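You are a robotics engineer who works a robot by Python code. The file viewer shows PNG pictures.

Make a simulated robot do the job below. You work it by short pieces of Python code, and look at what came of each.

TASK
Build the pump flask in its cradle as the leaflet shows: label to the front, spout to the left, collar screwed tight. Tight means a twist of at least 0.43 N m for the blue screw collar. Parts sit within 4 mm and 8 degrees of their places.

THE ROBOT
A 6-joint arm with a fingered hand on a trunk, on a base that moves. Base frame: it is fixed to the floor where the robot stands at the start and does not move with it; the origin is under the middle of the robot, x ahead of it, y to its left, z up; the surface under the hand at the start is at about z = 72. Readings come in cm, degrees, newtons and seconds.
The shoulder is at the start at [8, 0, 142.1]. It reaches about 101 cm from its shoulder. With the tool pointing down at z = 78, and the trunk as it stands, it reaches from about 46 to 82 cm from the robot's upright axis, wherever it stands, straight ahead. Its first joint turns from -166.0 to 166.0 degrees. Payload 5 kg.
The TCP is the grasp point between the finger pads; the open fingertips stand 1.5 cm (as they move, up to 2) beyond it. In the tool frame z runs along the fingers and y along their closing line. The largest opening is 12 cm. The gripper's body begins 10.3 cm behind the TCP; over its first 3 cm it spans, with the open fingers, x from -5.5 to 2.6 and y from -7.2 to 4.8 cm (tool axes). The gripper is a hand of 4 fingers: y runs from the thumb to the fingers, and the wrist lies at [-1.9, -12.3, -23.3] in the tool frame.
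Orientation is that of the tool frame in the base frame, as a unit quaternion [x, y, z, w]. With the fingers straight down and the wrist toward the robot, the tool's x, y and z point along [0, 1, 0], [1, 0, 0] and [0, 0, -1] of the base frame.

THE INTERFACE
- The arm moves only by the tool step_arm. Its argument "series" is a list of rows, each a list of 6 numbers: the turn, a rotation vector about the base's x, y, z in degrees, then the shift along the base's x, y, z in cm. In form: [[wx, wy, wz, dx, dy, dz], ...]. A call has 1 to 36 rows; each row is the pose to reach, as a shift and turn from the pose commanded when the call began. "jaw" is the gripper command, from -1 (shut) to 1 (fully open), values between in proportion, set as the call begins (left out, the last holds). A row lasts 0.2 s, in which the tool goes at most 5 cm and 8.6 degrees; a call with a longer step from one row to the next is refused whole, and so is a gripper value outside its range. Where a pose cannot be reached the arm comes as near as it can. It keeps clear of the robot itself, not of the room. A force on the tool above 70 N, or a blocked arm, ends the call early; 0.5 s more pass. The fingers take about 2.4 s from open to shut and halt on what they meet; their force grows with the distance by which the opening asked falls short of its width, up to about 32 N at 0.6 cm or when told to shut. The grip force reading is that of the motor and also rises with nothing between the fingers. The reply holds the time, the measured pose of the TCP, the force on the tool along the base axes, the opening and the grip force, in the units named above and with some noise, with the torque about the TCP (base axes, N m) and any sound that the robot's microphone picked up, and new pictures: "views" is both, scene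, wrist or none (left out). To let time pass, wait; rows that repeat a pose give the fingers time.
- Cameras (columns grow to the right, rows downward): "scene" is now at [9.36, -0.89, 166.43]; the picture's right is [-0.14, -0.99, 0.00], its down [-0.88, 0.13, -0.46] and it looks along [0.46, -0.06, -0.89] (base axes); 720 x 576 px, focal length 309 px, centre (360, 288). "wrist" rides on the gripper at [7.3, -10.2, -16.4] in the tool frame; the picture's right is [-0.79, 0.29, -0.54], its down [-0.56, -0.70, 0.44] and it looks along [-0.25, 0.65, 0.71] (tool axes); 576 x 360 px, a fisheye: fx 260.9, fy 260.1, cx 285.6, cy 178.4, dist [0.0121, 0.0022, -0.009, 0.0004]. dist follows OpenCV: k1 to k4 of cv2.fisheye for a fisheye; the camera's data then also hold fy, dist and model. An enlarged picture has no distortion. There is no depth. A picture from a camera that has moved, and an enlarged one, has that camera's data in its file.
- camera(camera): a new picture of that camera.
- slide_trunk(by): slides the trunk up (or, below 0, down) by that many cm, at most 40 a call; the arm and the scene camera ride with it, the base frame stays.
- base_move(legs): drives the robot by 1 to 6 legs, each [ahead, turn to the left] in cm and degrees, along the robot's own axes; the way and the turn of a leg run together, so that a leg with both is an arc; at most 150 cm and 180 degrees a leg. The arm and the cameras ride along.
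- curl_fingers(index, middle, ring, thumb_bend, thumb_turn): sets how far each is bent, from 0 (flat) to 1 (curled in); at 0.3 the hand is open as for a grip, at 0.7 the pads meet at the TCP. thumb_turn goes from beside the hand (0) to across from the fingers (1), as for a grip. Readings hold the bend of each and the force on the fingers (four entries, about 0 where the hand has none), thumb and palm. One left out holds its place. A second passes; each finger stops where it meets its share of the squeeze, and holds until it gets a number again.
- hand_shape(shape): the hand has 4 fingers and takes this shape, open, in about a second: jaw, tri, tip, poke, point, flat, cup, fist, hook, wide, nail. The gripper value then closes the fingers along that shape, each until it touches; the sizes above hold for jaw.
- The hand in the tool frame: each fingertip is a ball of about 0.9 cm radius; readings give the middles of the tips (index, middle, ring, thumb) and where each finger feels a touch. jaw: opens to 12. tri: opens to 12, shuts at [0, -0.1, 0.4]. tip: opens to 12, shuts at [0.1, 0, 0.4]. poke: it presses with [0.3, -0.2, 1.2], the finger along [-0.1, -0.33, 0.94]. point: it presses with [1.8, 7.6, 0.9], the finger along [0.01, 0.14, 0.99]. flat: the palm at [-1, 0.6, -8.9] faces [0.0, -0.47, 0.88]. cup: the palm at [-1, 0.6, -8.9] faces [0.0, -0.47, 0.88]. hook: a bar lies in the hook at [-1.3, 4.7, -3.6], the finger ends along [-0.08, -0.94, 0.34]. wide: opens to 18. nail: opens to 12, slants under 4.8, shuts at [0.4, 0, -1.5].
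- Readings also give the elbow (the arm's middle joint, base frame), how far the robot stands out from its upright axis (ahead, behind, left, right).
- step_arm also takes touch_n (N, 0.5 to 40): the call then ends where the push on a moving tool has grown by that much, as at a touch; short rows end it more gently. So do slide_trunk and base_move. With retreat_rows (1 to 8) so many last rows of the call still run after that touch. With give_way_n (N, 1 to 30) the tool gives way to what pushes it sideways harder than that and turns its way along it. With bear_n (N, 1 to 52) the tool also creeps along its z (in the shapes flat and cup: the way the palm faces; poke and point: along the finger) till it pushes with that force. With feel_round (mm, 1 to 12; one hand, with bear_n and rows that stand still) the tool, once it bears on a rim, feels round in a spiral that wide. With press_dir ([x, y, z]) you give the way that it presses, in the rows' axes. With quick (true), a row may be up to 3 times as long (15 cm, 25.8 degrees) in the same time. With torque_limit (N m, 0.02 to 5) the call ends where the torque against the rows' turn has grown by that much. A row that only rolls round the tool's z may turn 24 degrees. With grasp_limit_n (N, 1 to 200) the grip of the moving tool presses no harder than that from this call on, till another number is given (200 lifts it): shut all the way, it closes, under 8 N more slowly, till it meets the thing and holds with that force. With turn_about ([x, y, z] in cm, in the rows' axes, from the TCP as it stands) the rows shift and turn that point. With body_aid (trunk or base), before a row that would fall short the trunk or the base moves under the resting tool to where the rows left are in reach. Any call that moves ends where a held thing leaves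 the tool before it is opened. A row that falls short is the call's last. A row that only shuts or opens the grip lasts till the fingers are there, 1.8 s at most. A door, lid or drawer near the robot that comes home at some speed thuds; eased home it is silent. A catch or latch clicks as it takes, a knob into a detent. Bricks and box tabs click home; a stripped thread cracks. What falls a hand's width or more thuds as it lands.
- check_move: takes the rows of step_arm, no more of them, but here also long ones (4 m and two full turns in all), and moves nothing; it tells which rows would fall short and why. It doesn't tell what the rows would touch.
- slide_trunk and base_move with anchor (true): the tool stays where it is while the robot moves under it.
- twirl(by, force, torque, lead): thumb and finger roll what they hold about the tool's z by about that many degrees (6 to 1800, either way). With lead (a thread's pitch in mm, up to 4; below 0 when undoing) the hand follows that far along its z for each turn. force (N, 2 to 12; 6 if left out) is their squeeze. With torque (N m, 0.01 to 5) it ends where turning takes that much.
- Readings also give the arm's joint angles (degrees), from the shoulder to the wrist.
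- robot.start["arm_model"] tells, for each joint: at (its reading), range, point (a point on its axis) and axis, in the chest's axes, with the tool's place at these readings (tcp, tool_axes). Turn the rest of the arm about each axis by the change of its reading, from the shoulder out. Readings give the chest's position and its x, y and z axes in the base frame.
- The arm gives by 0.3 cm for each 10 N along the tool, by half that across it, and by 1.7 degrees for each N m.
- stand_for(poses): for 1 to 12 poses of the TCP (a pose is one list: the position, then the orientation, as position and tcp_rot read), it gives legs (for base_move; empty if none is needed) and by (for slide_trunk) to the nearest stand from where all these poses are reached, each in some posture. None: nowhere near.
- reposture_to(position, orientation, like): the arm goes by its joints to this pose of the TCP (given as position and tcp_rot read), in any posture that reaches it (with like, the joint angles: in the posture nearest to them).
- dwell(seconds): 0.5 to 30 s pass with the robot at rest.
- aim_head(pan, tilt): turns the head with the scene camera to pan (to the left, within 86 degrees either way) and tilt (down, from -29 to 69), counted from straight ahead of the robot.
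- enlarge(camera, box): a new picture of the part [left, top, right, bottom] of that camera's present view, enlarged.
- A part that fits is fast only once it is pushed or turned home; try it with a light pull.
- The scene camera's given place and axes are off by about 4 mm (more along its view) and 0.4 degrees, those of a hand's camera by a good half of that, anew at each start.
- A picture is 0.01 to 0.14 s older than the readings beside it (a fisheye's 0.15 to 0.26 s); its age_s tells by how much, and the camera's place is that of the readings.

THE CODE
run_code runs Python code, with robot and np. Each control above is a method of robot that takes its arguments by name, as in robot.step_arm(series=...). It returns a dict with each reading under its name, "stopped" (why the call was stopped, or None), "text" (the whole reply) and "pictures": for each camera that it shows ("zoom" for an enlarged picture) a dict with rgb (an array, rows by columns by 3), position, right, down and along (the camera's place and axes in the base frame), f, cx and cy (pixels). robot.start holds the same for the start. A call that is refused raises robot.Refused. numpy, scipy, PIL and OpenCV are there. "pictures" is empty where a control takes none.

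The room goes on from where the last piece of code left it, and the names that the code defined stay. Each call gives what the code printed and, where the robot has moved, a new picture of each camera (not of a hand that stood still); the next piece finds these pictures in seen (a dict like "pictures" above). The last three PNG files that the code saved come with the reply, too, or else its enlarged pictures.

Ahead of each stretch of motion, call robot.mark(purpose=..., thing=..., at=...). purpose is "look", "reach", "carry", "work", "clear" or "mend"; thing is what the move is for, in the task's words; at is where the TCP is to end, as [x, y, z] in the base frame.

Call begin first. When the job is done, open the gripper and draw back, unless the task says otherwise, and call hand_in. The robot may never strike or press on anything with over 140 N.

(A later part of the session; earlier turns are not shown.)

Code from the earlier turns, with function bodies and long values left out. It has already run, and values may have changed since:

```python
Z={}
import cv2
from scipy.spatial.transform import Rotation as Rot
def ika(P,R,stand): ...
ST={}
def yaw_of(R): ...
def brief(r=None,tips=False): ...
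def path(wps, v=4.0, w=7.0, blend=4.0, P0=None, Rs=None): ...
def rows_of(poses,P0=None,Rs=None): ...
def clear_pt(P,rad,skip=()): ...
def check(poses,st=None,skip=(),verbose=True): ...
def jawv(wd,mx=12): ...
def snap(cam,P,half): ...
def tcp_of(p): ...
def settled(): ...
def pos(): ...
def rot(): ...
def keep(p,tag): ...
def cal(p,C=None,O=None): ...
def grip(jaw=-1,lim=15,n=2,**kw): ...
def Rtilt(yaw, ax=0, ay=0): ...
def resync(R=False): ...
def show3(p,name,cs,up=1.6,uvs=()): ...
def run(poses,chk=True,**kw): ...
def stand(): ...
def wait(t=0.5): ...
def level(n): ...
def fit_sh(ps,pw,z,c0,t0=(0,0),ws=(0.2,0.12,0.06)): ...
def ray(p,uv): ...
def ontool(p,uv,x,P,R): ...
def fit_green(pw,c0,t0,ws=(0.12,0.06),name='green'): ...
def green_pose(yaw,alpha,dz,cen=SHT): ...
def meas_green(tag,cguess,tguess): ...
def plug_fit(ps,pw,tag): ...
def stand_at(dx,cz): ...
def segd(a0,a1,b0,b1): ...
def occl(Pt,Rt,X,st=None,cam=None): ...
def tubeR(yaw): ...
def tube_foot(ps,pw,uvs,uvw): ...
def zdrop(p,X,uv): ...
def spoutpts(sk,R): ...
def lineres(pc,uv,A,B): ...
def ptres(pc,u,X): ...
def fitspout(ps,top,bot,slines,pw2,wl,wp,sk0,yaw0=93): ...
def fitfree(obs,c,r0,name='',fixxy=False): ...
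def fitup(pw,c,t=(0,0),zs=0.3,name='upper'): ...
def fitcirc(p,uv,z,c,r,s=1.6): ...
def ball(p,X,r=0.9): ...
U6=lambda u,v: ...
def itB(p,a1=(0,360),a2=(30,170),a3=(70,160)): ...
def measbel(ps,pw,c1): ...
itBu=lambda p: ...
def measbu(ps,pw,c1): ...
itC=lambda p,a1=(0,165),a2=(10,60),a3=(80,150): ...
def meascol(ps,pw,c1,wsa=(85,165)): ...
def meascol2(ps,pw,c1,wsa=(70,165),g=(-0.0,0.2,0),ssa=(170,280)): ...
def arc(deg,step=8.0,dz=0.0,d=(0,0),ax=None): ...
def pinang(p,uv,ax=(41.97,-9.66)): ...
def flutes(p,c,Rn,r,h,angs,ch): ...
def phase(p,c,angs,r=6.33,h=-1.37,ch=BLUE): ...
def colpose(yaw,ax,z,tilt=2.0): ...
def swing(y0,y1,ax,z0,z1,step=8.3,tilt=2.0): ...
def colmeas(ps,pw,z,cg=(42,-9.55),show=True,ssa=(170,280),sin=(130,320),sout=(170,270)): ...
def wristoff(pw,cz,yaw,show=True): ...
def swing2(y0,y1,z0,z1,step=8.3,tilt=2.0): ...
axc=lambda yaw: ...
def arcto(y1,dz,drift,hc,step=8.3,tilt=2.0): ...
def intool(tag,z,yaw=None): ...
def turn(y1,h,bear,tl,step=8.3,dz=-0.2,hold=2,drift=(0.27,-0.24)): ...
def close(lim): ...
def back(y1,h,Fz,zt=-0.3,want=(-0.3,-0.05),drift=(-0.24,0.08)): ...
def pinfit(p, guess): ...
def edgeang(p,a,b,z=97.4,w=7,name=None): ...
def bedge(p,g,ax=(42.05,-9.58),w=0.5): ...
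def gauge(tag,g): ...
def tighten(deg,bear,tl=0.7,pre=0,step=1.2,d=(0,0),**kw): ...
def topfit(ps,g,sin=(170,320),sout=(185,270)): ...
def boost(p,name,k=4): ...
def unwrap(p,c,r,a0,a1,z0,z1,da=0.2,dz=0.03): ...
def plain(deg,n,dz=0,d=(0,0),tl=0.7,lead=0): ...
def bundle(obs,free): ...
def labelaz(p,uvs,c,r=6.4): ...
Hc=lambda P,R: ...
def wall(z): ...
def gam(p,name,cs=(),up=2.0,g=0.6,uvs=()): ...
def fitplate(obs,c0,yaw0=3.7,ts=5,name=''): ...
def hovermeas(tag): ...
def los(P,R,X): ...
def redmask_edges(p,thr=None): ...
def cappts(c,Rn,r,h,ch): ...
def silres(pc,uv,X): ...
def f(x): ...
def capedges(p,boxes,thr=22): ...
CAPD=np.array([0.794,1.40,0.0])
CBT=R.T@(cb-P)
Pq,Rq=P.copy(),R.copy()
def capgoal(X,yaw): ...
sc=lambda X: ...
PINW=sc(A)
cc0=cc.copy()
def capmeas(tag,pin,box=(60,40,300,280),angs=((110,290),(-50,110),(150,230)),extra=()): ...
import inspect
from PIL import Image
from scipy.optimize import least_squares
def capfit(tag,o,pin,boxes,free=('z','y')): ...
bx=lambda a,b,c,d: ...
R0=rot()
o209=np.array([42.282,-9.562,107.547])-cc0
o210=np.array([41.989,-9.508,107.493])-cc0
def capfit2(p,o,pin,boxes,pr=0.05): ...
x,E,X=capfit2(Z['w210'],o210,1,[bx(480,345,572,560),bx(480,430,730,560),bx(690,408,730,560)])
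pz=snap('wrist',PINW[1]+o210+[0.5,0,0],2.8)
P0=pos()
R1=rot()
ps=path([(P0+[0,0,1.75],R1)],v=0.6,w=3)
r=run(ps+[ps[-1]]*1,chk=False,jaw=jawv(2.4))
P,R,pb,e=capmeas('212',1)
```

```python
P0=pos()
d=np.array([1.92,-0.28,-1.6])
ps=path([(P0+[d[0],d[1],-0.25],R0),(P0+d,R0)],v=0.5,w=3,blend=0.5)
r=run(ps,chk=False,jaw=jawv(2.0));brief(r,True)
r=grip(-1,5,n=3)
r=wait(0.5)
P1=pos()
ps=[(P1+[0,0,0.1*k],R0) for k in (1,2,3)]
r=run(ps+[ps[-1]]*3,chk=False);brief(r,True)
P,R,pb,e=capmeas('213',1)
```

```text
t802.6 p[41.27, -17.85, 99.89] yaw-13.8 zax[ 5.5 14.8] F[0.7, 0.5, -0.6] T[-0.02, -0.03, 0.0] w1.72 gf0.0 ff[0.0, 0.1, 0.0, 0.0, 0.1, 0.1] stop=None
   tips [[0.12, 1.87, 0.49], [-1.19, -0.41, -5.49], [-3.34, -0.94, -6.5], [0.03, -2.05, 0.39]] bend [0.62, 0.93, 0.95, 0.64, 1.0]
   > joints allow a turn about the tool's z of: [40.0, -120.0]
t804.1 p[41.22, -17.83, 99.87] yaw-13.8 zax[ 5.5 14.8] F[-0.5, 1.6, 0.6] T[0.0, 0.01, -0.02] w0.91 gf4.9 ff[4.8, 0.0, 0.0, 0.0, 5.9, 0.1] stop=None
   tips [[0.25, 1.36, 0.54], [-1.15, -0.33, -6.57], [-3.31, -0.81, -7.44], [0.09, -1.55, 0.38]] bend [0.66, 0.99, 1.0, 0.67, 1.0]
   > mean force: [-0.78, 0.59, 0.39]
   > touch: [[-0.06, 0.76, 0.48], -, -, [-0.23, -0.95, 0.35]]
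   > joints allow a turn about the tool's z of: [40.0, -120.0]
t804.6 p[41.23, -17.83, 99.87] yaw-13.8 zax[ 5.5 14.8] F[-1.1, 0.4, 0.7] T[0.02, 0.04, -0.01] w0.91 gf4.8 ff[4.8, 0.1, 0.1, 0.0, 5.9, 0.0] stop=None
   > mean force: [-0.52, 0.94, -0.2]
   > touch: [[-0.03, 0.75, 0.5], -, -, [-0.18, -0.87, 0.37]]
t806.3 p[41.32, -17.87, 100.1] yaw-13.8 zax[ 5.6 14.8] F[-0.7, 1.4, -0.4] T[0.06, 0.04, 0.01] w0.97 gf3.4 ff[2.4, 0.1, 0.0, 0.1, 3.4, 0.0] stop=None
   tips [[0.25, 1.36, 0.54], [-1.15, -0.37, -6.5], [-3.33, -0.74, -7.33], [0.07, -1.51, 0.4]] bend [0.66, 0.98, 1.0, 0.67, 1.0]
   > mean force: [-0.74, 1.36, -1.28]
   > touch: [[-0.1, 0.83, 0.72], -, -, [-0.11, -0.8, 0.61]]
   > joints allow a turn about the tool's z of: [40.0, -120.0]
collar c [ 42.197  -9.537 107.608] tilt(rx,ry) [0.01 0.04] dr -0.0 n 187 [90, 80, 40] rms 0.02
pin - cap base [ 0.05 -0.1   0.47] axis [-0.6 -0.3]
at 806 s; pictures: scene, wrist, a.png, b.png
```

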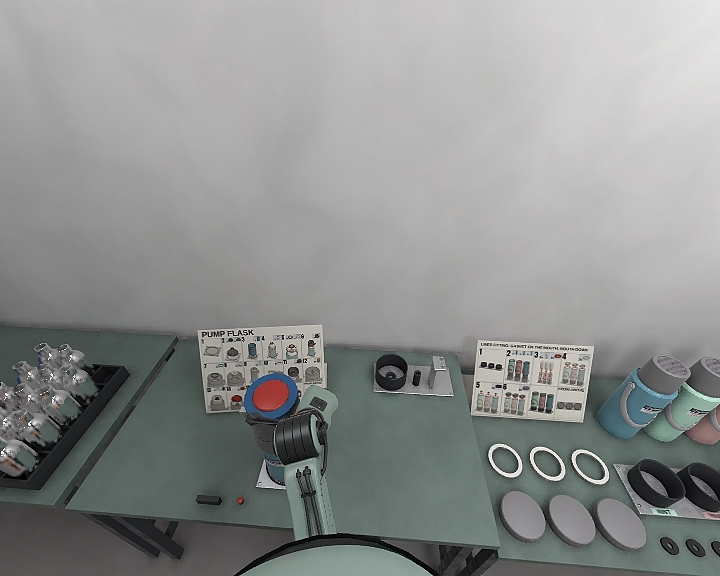

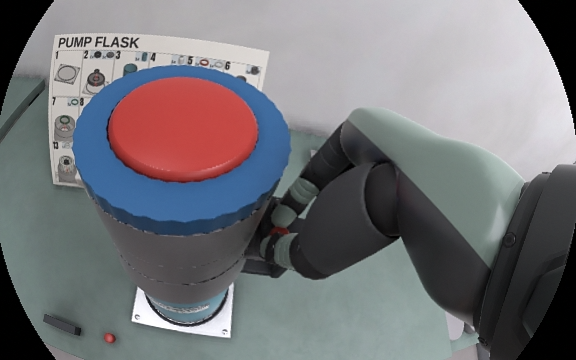

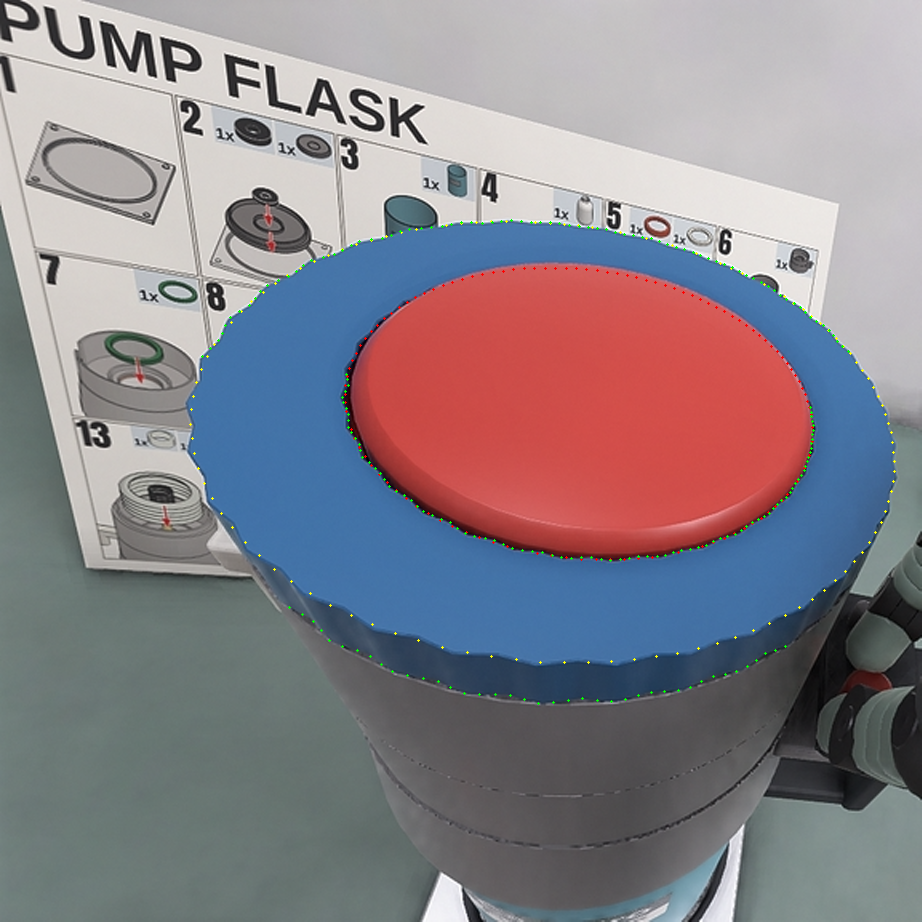

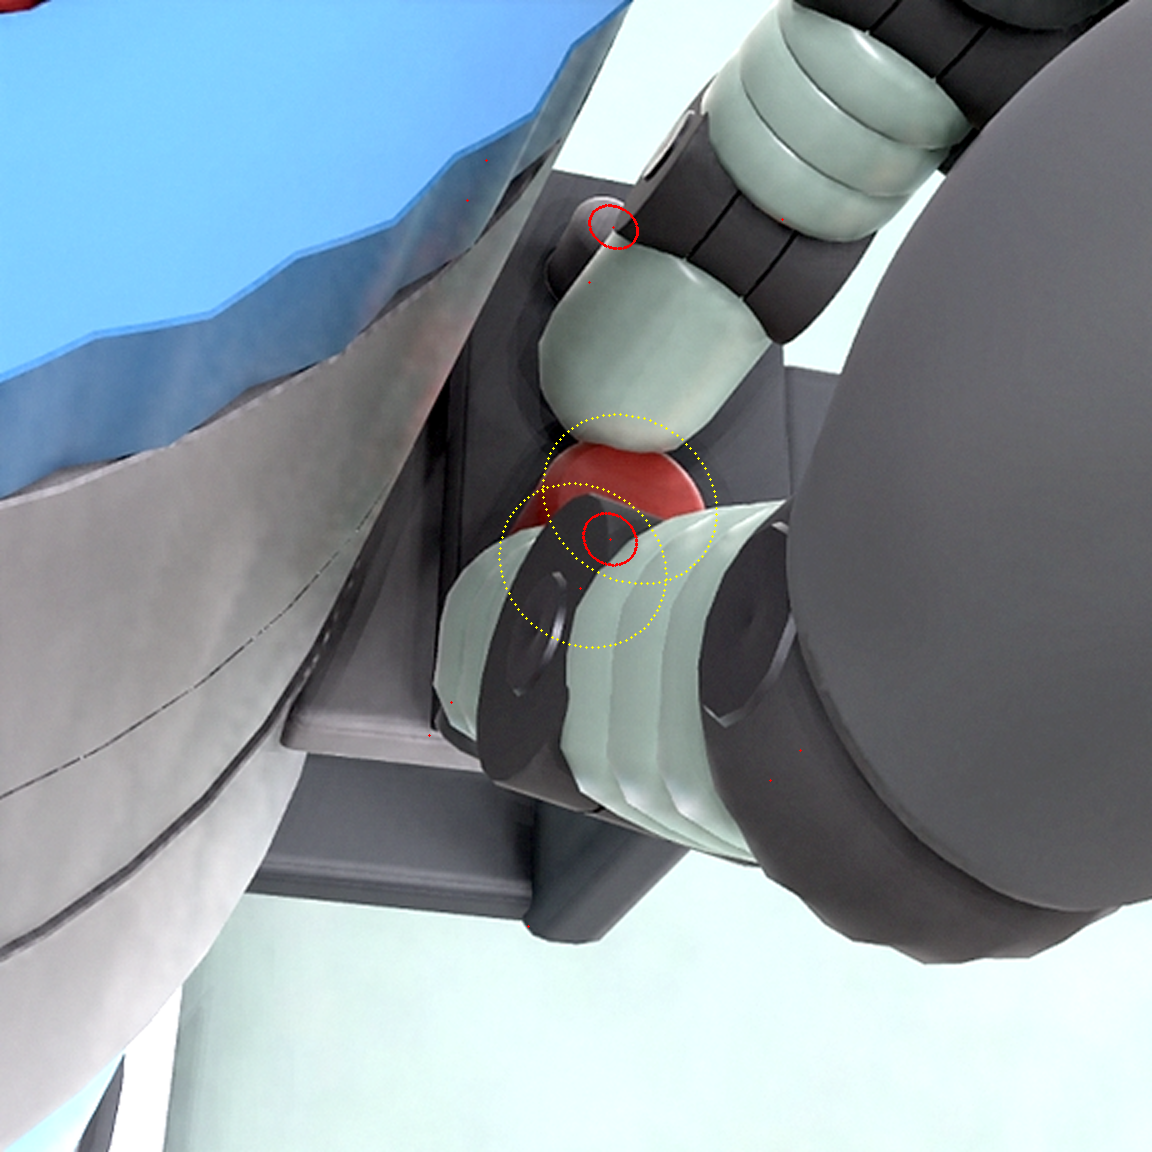

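```python
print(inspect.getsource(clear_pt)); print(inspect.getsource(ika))
print(stand())
C1=np.array([29.55,0.91,73.7])
for yaw in range(-40,61,10):
    Rg=Rtilt(yaw,1.3,15)
    print('yaw',yaw,end=' pick: ');check([(C1,Rg),(C1+[0,0,4],Rg)])
for yaw in range(10,61,8):
    Rg=Rtilt(yaw,1.3,15)
    print('yaw',yaw,end=' place: ');check([(np.array([44.2,-17.8,99.7]),Rg)],skip=('bracket',))
print(np.round(Rq,3),np.round(Rtilt(yaw_of(Rq),1.3,15),3))
```

```text
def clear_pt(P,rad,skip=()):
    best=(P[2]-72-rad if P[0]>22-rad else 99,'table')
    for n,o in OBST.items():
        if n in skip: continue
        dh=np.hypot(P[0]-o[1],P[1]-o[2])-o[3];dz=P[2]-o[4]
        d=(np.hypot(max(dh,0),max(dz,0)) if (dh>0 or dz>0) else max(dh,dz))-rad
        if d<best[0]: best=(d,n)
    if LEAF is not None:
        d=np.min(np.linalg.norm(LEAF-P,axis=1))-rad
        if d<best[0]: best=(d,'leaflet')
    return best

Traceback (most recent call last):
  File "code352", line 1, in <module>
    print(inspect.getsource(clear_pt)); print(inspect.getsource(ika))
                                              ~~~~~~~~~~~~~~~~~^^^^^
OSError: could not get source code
at 806 s; pictures: none, as the robot has not moved
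```

```python
print(stand())
C1=np.array([29.55,0.91,73.7])
for yaw in range(-40,61,10):
    Rg=Rtilt(yaw,1.3,15)
    print('yaw',yaw,end=' pick: ');check([(C1,Rg),(C1+[0,0,4],Rg)])
for yaw in range(10,61,8):
    Rg=Rtilt(yaw,1.3,15)
    print('yaw',yaw,end=' place: ');check([(np.array([44.2,-17.8,99.7]),Rg)],skip=('bracket',))
print(np.round(Rq,3),np.round(Rtilt(yaw_of(Rq),1.3,15),3))
```

```text
(-8.74, -37.9, np.float64(15.503868715486194), 146.75)
yaw -40 pick: n 2 joint margin (np.float64(22.1), 1, [-52.0, 7.0, 0.0, 78.0, -41.0, -85.0, 117.0]) arm clear (np.float64(7.0), 1, 'palm', 'stack') open-finger clear (np.float64(1.6), 1, 'stack')
yaw -30 pick: n 2 joint margin (np.float64(18.4), 1, [-51.0, 3.0, 0.0, 82.0, -41.0, -78.0, 108.0]) arm clear (np.float64(6.3), 1, 'palm', 'stack') open-finger clear (np.float64(1.4), 1, 'stack')
yaw -20 pick: n 2 joint margin (np.float64(15.1), 1, [-49.0, -0.0, 0.0, 86.0, -39.0, -71.0, 98.0]) arm clear (np.float64(5.5), 0, 'palm', 'stack') open-finger clear (np.float64(0.8), 1, 'stack')
yaw -10 pick: n 2 joint margin (np.float64(12.4), 1, [-46.0, -3.0, 0.0, 89.0, -36.0, -63.0, 87.0]) arm clear (np.float64(4.7), 0, 'palm', 'stack') open-finger clear (np.float64(0.4), 1, 'stack')
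yaw 0 pick: n 2 joint margin (np.float64(10.4), 1, [-43.0, -5.0, 0.0, 91.0, -30.0, -56.0, 74.0]) arm clear (np.float64(4.0), 1, 'palm', 'stack') open-finger clear (np.float64(0.4), 0, 'stack')
yaw 10 pick: n 2 joint margin (np.float64(9.2), 1, [-39.0, -6.0, 0.0, 92.0, -22.0, -50.0, 58.0]) arm clear (np.float64(3.2), 1, 'palm', 'stack') open-finger clear (np.float64(1.0), 0, 'stack')
yaw 20 pick: n 2 joint margin (np.float64(8.9), 1, [-34.0, -7.0, 0.0, 92.0, -10.0, -46.0, 39.0]) arm clear (np.float64(2.5), 1, 'palm', 'stack') open-finger clear (np.float64(1.4), 1, 'spoutbar')
yaw 30 pick: n 2 joint margin (np.float64(9.5), 1, [-29.0, -6.0, 0.0, 92.0, 3.0, -45.0, 18.0]) arm clear (np.float64(1.9), 1, 'palm', 'stack') open-finger clear (np.float64(1.6), 1, 'spoutbar')
yaw 40 pick: n 2 joint margin (np.float64(11.0), 1, [-25.0, -5.0, 0.0, 90.0, 16.0, -47.0, -1.0]) arm clear (np.float64(1.3), 0, 'palm', 'stack') open-finger clear (np.float64(2.4), 0, 'spoutbar')
yaw 50 pick: n 2 joint margin (np.float64(13.2), 1, [-22.0, -2.0, 0.0, 88.0, 25.0, -52.0, -17.0]) arm clear (np.float64(1.0), 1, 'palm', 'stack') open-finger clear (np.float64(3.6), 0, 'spoutbar')
yaw 60 pick: n 2 joint margin (np.float64(16.1), 1, [-19.0, 1.0, 0.0, 85.0, 32.0, -58.0, -31.0]) arm clear (np.float64(-0.3), 1, 'hand', 'stack') open-finger clear (np.float64(5.0), 1, 'spoutbar')
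yaw 10 place: n 1 joint margin (np.float64(16.2), 0, [2.0, 1.0, 0.0, 122.0, 10.0, -83.0, 11.0]) arm clear (np.float64(1.9), 0, 'palm', 'stack') open-finger clear (np.float64(2.8), 0, 'stack')
yaw 18 place: n 1 joint margin (np.float64(17.7), 0, [5.0, 2.0, 0.0, 121.0, 17.0, -85.0, 2.0]) arm clear (np.float64(2.0), 0, 'palm', 'stack') open-finger clear (np.float64(2.3), 0, 'stack')
yaw 26 place: n 1 joint margin (np.float64(19.7), 0, [7.0, 4.0, 0.0, 118.0, 23.0, -88.0, -7.0]) arm clear (np.float64(2.1), 0, 'palm', 'stack') open-finger clear (np.float64(1.5), 0, 'stack')
yaw 34 place: n 1 joint margin (np.float64(21.9), 0, [9.0, 6.0, 0.0, 116.0, 28.0, -91.0, -14.0]) arm clear (np.float64(2.1), 0, 'palm', 'stack') open-finger clear (np.float64(0.6), 0, 'stack')
yaw 42 place: n 1 joint margin (np.float64(20.6), 0, [11.0, 9.0, 0.0, 112.0, 33.0, -94.0, -22.0]) arm clear (np.float64(2.0), 0, 'palm', 'stack') open-finger clear (np.float64(-0.3), 0, 'stack')
yaw 50 place: n 1 joint margin (np.float64(17.0), 0, [11.0, 11.0, 0.0, 109.0, 36.0, -98.0, -28.0]) arm clear (np.float64(1.9), 0, 'palm', 'stack') open-finger clear (np.float64(-1.3), 0, 'stack')
yaw 58 place: n 1 joint margin (np.float64(13.4), 0, [12.0, 14.0, 0.0, 105.0, 40.0, -102.0, -35.0]) arm clear (np.float64(1.8), 0, 'palm', 'stack') open-finger clear (np.float64(-2.3), 0, 'stack')
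[[ 0.075  0.996  0.047]
 [ 0.961 -0.085  0.263]
 [ 0.266  0.025 -0.964]] [[ 0.076  0.996  0.044]
 [ 0.963 -0.085  0.256]
 [ 0.259  0.023 -0.966]]
at 806 s; pictures: none, as the robot has not moved
```

```python
ks=['s196','w196','s197','w197','s198','w198','w199','s200','w200']
W=576;rows=[]
ims=[Z[k]['rgb'] for k in ks]
for i in range(0,len(ims),3):
    row=[cv2.resize(im,(W,W)) for im in ims[i:i+3]]
    rows.append(np.hstack(row))
Image.fromarray(np.vstack(rows)).save('a.png')
print(list(Z.keys())[-45:])
```

```text
['w192', 'w193c', 'w193', 'w194c', 'w194', 'cap2S', 's195', 'w195', 's196', 'w196', 's197', 'w197', 's198', 'w198', 'w199', 'w200', 's200', 'w200c', 'w201c', 'w201', 'w202c', 'w202', 'w203c', 'w203', 'w204c', 'w204', 'w205c', 'w205', 'w206c', 'w206', 'w207c', 'w207', 'w208c', 'w208', 'w209c', 'w209', 'w210c', 'w210', 'w210z', 'w211c', 'w211', 'w212c', 'w212', 'w213c', 'w213']
at 806 s; pictures: a.png
```

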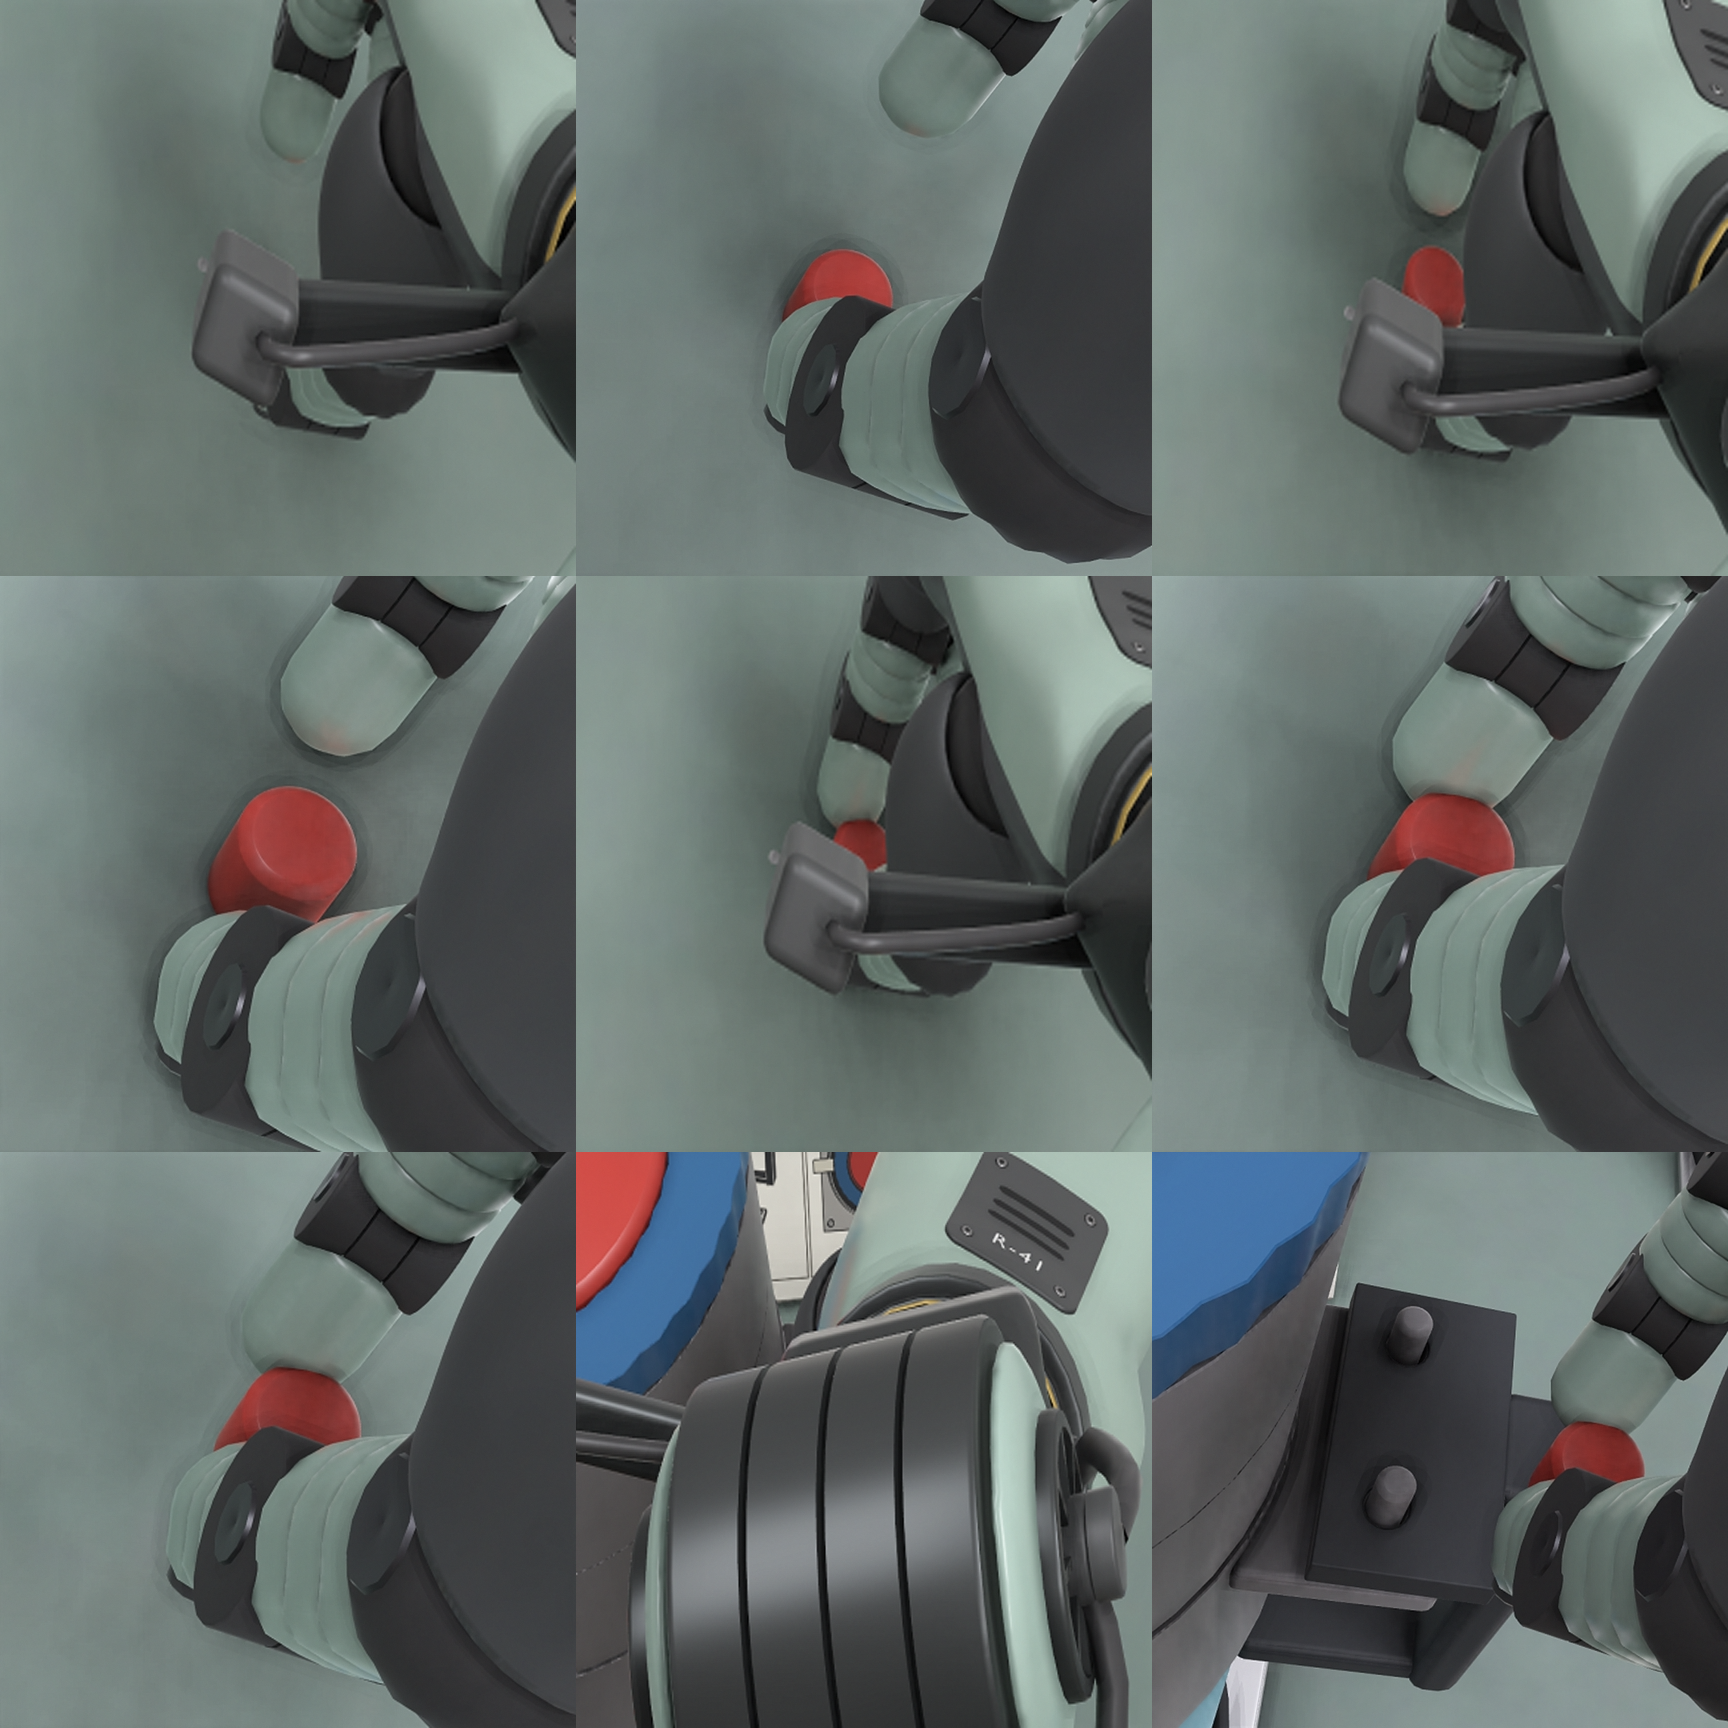

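```python
p=Z['w204'];pc=cal(p);P,R=tcp_of(p)
def toolpt(uv,x):
    uv=np.array(uv)/2.0
    d=pc['along']+(uv[0]-pc['cx'])/pc['f']*pc['right']+(uv[1]-pc['cy'])/pc['f']*pc['down']
    o=R.T@(pc['position']-P);d=R.T@d;t=(x-o[0])/d[0];return (o+t*d).round(2)
for n,uv,xs in [('thumb IP disc',(548,655),(0.9,1.1,1.3)),('thumb MP disc',(755,655),(1.0,1.3,1.6)),('nail end',(450,725),(0.4,0.7,1.0)),('nail end2',(478,755),(0.4,0.7,1.0)),('thumb left sil',(442,670),(0.5,0.8,1.0)),('thumb joint low corner',(492,790),(0.9,1.1)),('index DIP disc',(678,138),(0.9,1.2,1.5)),('index left sil',(546,360),(0.7,1.0))]:
    print(n,[toolpt(uv,x).tolist() for x in xs])
```

```text
thumb IP disc [[0.9, -2.44, -1.26], [1.1, -2.68, -1.74], [1.3, -2.92, -2.21]]
thumb MP disc [[1.0, -3.39, -4.56], [1.3, -3.71, -5.12], [1.6, -4.03, -5.69]]
nail end [[0.4, -2.1, 1.39], [0.7, -2.45, 0.61], [1.0, -2.8, -0.17]]
nail end2 [[0.4, -2.57, 0.57], [0.7, -2.9, -0.18], [1.0, -3.22, -0.92]]
thumb left sil [[0.5, -1.53, 1.79], [0.8, -1.91, 0.98], [1.0, -2.17, 0.44]]
thumb joint low corner [[0.9, -3.5, -1.16], [1.1, -3.71, -1.63]]
index DIP disc [[0.9, 3.5, 0.15], [1.2, 2.86, -0.63], [1.5, 2.21, -1.41]]
index left sil [[0.7, 1.67, 1.77], [1.0, 1.13, 0.94]]
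at 806 s; pictures: none, as the robot has not moved
```

```python
def segpts(a,b,ra,rb,n=6): return [(np.array(a)+(np.array(b)-np.array(a))*t,ra+(rb-ra)*t) for t in np.linspace(0,1,n)]
def fingers(op=0):
    th=segpts((0,-1.55-op,0.35),(0,-2.5-op*0.7,-1.4),0.95,1.1)+segpts((0,-2.5-op*0.7,-1.4),(0,-3.5-op*0.3,-4.8),1.1,1.3)+[(np.array((s*0.5,-2.1-op,1.25)),0.15) for s in(-1,1)]
    ix=segpts((0.23,1.38+op,0.54),(0.3,2.85+op*0.8,-0.65),0.85,1.0)+segpts((0.3,2.85+op*0.8,-0.65),(0.45,3.9+op*0.5,-2.9),1.0,1.05)+segpts((0.45,3.9+op*0.5,-2.9),(0.7,3.3,-7.3),1.05,1.2)
    return th,ix
def cyld(X,c,r,top): 
    dh=np.hypot(X[0]-c[0],X[1]-c[1])-r;dz=X[2]-top
    return np.hypot(max(dh,0),max(dz,0)) if (dh>0 or dz>0) else max(dh,dz)
for ay in (15,20,25):
  for yaw in (25,30,35,40,45,50):
    Rg=Rtilt(yaw,1.3,ay);out=[]
    for dz,op in ((-0.5,0),(-0.5,0.4),(-0.9,0)):
        capc=np.array([44.16,-17.76,99.2+dz+1.24]);P=capc-Rg@np.array([0.0,-0.04,0.38])
        th,ix=fingers(op)
        a=min(cyld(P+Rg@c,(40.83,-17.95),0.8,99.75)-r for c,r in th);b=min(cyld(P+Rg@c,(42.05,-9.55),6.4,107.7)-r for c,r in ix)
        out.append((round(a,2),round(b,2)))
    print(ay,yaw,[tuple(map(float,o)) for o in out])
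```

```text
15 25 [(0.23, 0.82), (-0.11, 0.82), (0.14, 0.82)]
15 30 [(0.28, 0.69), (0.01, 0.66), (0.27, 0.69)]
15 35 [(0.36, 0.5), (0.17, 0.48), (0.36, 0.5)]
15 40 [(0.48, 0.26), (0.36, 0.24), (0.48, 0.26)]
15 45 [(0.63, 0.02), (0.56, -0.04), (0.63, 0.02)]
15 50 [(0.79, -0.23), (0.72, -0.31), (0.79, -0.23)]
20 25 [(0.2, 0.81), (-0.15, 0.82), (0.17, 0.81)]
20 30 [(0.24, 0.69), (-0.04, 0.66), (0.24, 0.69)]
20 35 [(0.32, 0.55), (0.11, 0.5), (0.32, 0.55)]
20 40 [(0.43, 0.35), (0.3, 0.31), (0.43, 0.35)]
20 45 [(0.57, 0.11), (0.5, 0.05), (0.57, 0.11)]
20 50 [(0.73, -0.14), (0.72, -0.22), (0.73, -0.14)]
25 25 [(0.18, 0.81), (-0.18, 0.81), (0.18, 0.81)]
25 30 [(0.2, 0.69), (-0.09, 0.65), (0.2, 0.69)]
25 35 [(0.27, 0.57), (0.06, 0.5), (0.27, 0.57)]
25 40 [(0.38, 0.42), (0.25, 0.34), (0.38, 0.42)]
25 45 [(0.52, 0.2), (0.45, 0.13), (0.52, 0.2)]
25 50 [(0.68, -0.05), (0.67, -0.13), (0.68, -0.05)]
at 806 s; pictures: none, as the robot has not moved
```

```python
ps_=snap('scene',[29.55,0.91,72.8],5);keep(ps_,'cap1S')
pc=cal(ps_);E=capedges(ps_,[(0,0,2000,2000)])
s=least_squares(lambda x:silres(pc,E,cappts(np.array([x[0],x[1],72.0]),np.eye(3),*CAPD)),[29.5,0.9],loss='soft_l1',f_scale=0.02)
print(s.x,s.fun.std());C1=np.r_[s.x,72.0]
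show3(ps_,'a.png',[cappts(C1,np.eye(3),*CAPD)[np.r_[0:90,450:540]]],uvs=[E])
resync(R=True)
Rp=Rtilt(-5,1.3,15);G1=C1-Rp@CBT
print(G1)
P0=pos()
wps=[(P0+[0,-0.3,2.6],R0),(np.array([33,-19.0,101.5]),R0),(np.array([27.3,-9,90]),Rtilt(-9,1.3,15)),(G1+[-0.2,0,6],Rp),(G1+[0,0,2.6],Rp)]
ps=path(wps,v=3.2,w=7,blend=4)
check(ps[4:],skip=('bracket',))
md=min((cyld(P+R@c,(42.05,-9.55),6.4,107.7)-r,i) for i,(P,R) in enumerate(ps) for c,r in sum(fingers(1.0),[]))
print(md,robot.check_move(series=rows_of(ps))['text'][:200])
```

```text
[29.4686843   0.87696475] 0.012463021640558942
[29.47152802  0.81090152 73.58535299]
n 13 joint margin (np.float64(-2.6), 3, [-32.0, -18.0, 0.0, 129.0, -25.0, -79.0, 61.0]) arm clear (np.float64(4.3), 8, 'palm', 'stack') open-finger clear (np.float64(-1.1), 3, 'stack')
(np.float64(1.22652479801861), 0) would fall short: row 6, 7, 8, 9, 10, 11, 12, 13, 14, 15, 16, 17 (row 6: the arm would meet the robot's body; short by 1.4 cm and 0.0 degrees; another posture of the arm reaches the last pose; with bo
at 806 s; pictures: scene, wrist, a.png
```

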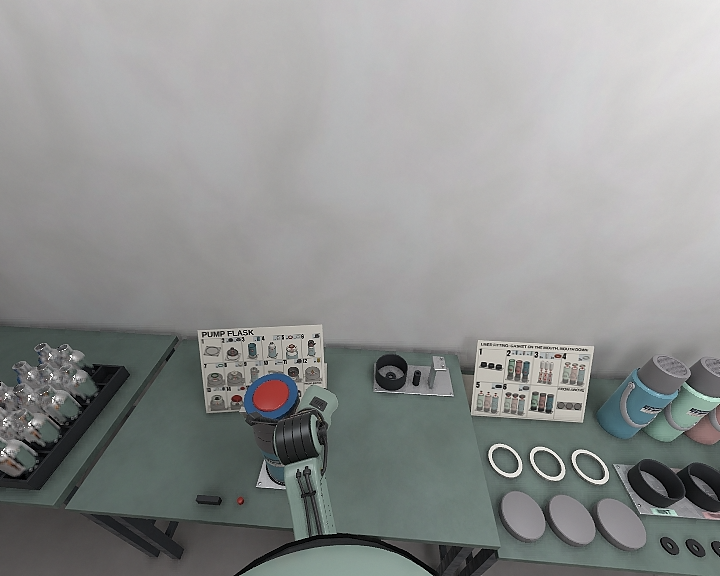

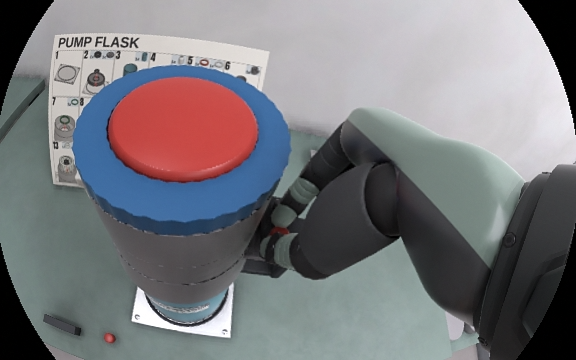

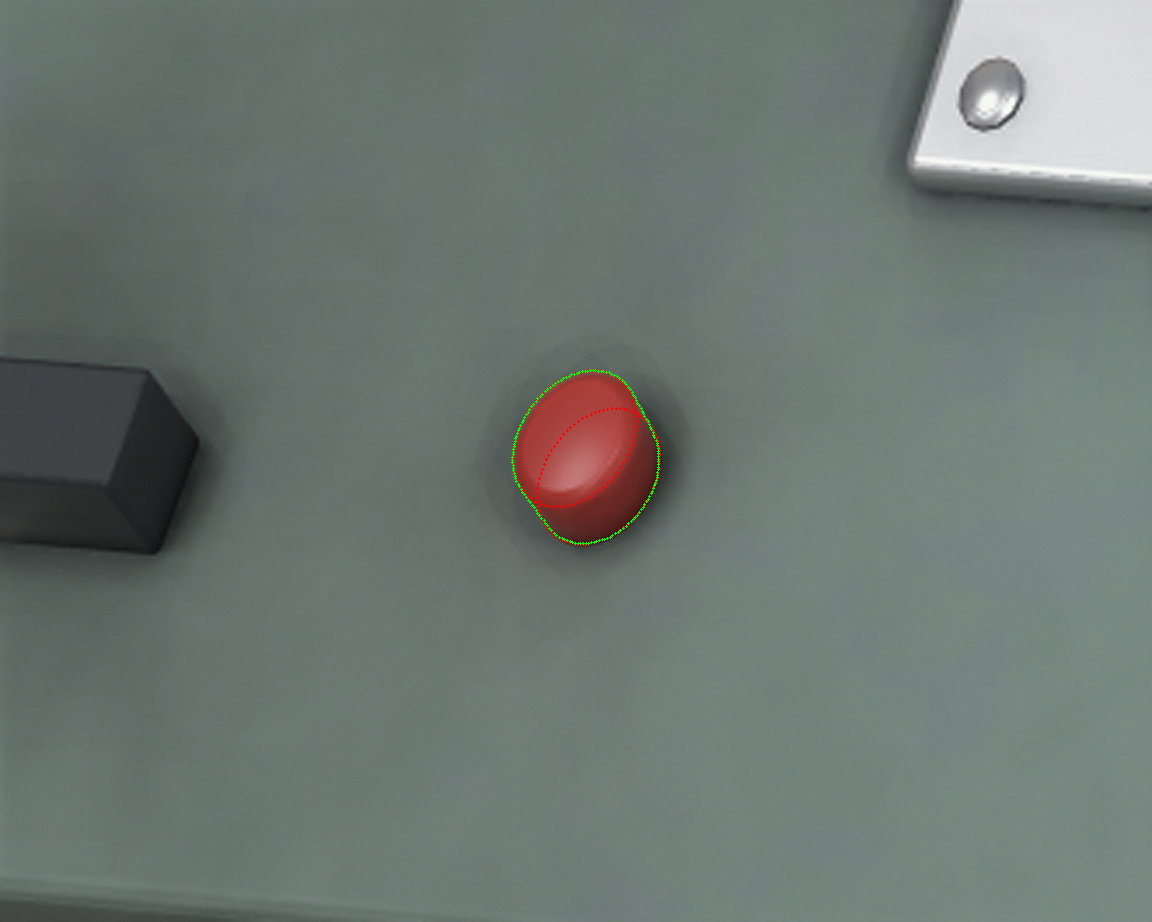

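```python
print([l for l in ST['text'].split('\n') if 'trunk' in l])
st=stand()
import time
t=time.time()
for z in (102,97,92,86,80):
    for (x,y) in ((36,-20),(33,-17),(31,-13),(30,-9),(29.5,-4)):
        out=[]
        for yaw in (-50,-35,-20,-5,10,25,40):
            k=ika(np.array([x,y,z],float),Rtilt(yaw,1.3,15),st);out.append(None if k is None else round(float(k['margin'])))
        print(z,(x,y),out)
print(time.time()-t)
```

```text
['trunk travel left (down, up): [-74.7, 9.3]']
102 (36, -20) [6, 8, 5, 4, 6, 10, 14]
102 (33, -17) [2, 7, 4, 2, 3, 6, 11]
102 (31, -13) [-2, 8, 6, 3, 3, 5, 9]
102 (30, -9) [-4, 5, 10, 6, 5, 7, 10]
102 (29.5, -4) [-6, 3, 12, 12, 10, 10, 13]
97 (36, -20) [9, 4, 1, 1, 2, 6, 11]
97 (33, -17) [9, 4, 0, -1, -1, 3, 7]
97 (31, -13) [5, 6, 2, 0, -1, 2, 6]
97 (30, -9) [2, 10, 6, 3, 2, 3, 6]
97 (29.5, -4) [0, 9, 12, 8, 6, 7, 9]
92 (36, -20) [6, 2, -1, -2, 0, 4, 9]
92 (33, -17) [6, 2, -2, -4, -3, 0, 5]
92 (31, -13) [9, 4, 0, -3, -3, -1, 3]
92 (30, -9) [8, 8, 4, 1, 0, 1, 4]
92 (29.5, -4) [6, 14, 9, 6, 4, 5, 7]
86 (36, -20) [5, 1, -2, -3, -1, 3, 8]
86 (33, -17) [5, 0, -3, -5, -4, -1, 4]
86 (31, -13) [8, 3, -1, -4, -4, -2, 2]
86 (30, -9) [12, 7, 3, -1, -2, 0, 3]
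86 (29.5, -4) [13, 13, 8, 5, 3, 3, 6]
80 (36, -20) [5, 1, -1, -2, 0, 3, 8]
80 (33, -17) [6, 1, -3, -4, -3, 0, 4]
80 (31, -13) [8, 3, -1, -3, -3, -1, 3]
80 (30, -9) [12, 7, 3, 0, -1, 0, 3]
80 (29.5, -4) [19, 13, 8, 5, 3, 4, 6]
0.07504916191101074
at 806 s; pictures: none, as the robot has not moved
```

```python
def handpts(op):
    th,ix=fingers(op)
    ex=[(np.array((x,y,z)),1.2) for x in (-1.3,-3.4) for y,z in ((4.5,-4),(4,-7.5),(2,-3))]+[(np.array((x,y,z)),1.0) for x in (2,-5) for y,z in ((3.8,-10.5),(3.8,-13),(-6,-10.5),(-6,-13),(0,-10.5))]+[(np.array((1.0,-4.5,-7.5)),2.3),(np.array((7.3,-10.2,-16.4)),2.5)]
    return th+ix+ex
def flaskclear(ps,op):
    H=handpts(op);out=[]
    for i,(P,R) in enumerate(ps):
        out.append(min(min(cyld(P+R@c,(42.05,-9.55),6.4,108.3),cyld(P+R@c,(41.35,-1.3),1.3,100.7) if (P+R@c)[2]>96 else 9)-r for c,r in H))
    return np.round(out,1)
P0=pos()
wps=[(P0+[0,-0.3,2.8],R0),(np.array([34.5,-18.7,104.5]),Rtilt(-22,1.3,15)),(np.array([29.0,-11,104]),Rtilt(-25,1.3,15)),(np.array([28.6,-1.5,97]),Rtilt(-18,1.3,15)),(G1+[-0.1,0,7],Rp),(G1+[0,0,2.6],Rp)]
ps=path(wps,v=3.2,w=7,blend=4)
check(ps[4:],skip=('bracket',))
print(flaskclear(ps,1.0),robot.check_move(series=rows_of(ps))['text'][:200])
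print(np.array([p for p,_ in ps[:6]]).round(1))
```

```text
n 15 joint margin (np.float64(6.2), 0, [-28.0, -8.0, 0.0, 141.0, -30.0, -101.0, 57.0]) arm clear (np.float64(4.4), 14, 'palm', 'stack') open-finger clear (np.float64(-1.3), 3, 'stack')
[1.2 1.8 2.5 3.  2.4 2.1 2.  1.9 2.  2.6 3.  3.1 2.9 2.8 2.7 2.7 2.6 2.6
 2.5] every row is in reach
fingertips at the last pose, as now bent (base frame): [[31.1, 1.0, 75.8], [28.9, -1.8, 82.2], [28.4, -4.2, 82.5], [28.2, 1.1, 75.7]]
[[ 40.9 -18.  101.5]
 [ 39.9 -18.3 103.2]
 [ 37.  -18.5 103.9]
 [ 34.5 -17.8 104.3]
 [ 32.5 -15.9 104.3]
 [ 30.8 -13.5 104.1]]
at 806 s; pictures: scene, wrist
```

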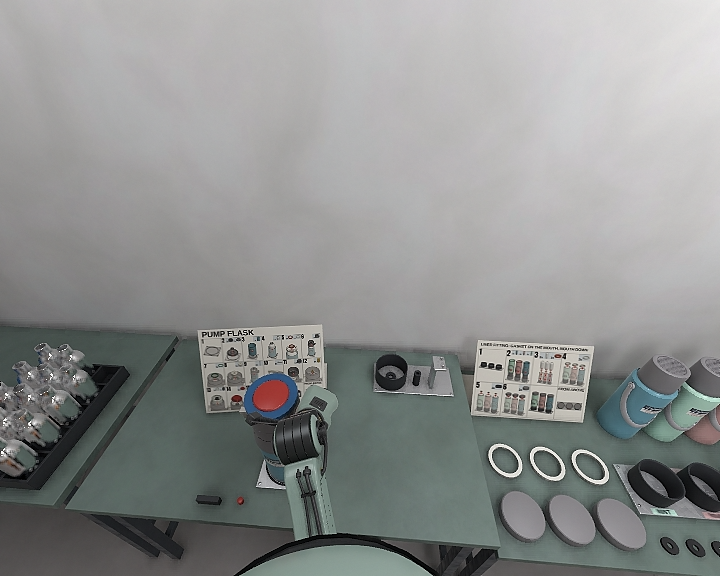

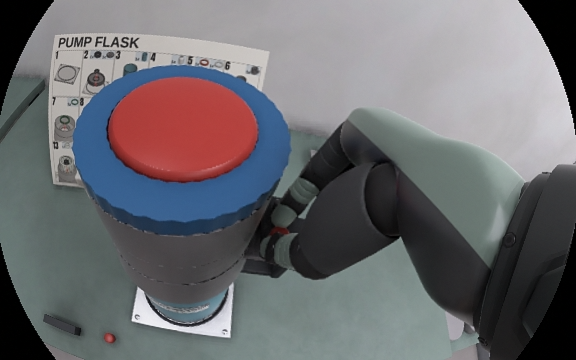

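```python
robot.mark(purpose='reach',thing='second red cap',at=list(G1.round(1)))
r=run([(P0+[0,0,0.1],rot()),(P0+[0,0,0.5],rot())]+ps+[ps[-1]]*3,jaw=jawv(2.9),grasp_limit_n=200);brief(r,True)
P,R=settled()
pw=snap('wrist',C1+[0,0,1.5],5);keep(pw,'w214')
pc=cal(pw);E=capedges(pw,[(0,0,2000,2000)])
show3(pw,'a.png',[cappts(C1,np.eye(3),*CAPD)[np.r_[0:90,450:540]]],uvs=[E])
ps_=snap('scene',C1+[0,0,1.5],6);keep(ps_,'s214');show3(ps_,'b.png',[cappts(C1,np.eye(3),*CAPD)[np.r_[0:90,450:540]],np.array([P+R@np.array(t) for t in r['fingertips']])])
print(P)
```

```text
t812.2 p[29.51, 0.73, 76.12] yaw-5.2 zax[ 2.5 14.1] F[-0.2, 0.2, 0.4] T[-0.01, 0.01, 0.0] w2.81 gf0.1 ff[0.0, 0.0, 0.0, 0.0, 0.0, 0.0] stop=None
   tips [[0.1, 2.3, 0.51], [-1.19, -0.5, -5.49], [-3.3, -0.92, -6.66], [0.0, -2.46, 0.42]] bend [0.6, 0.93, 0.95, 0.6, 1.0]
   > mean force: [0.08, 0.51, -0.13]
   > joints allow a turn about the tool's z of: [120.0, -40.0]
[29.28055243  0.86448046 76.2222428 ]
at 812 s; pictures: scene, wrist, a.png, b.png
```

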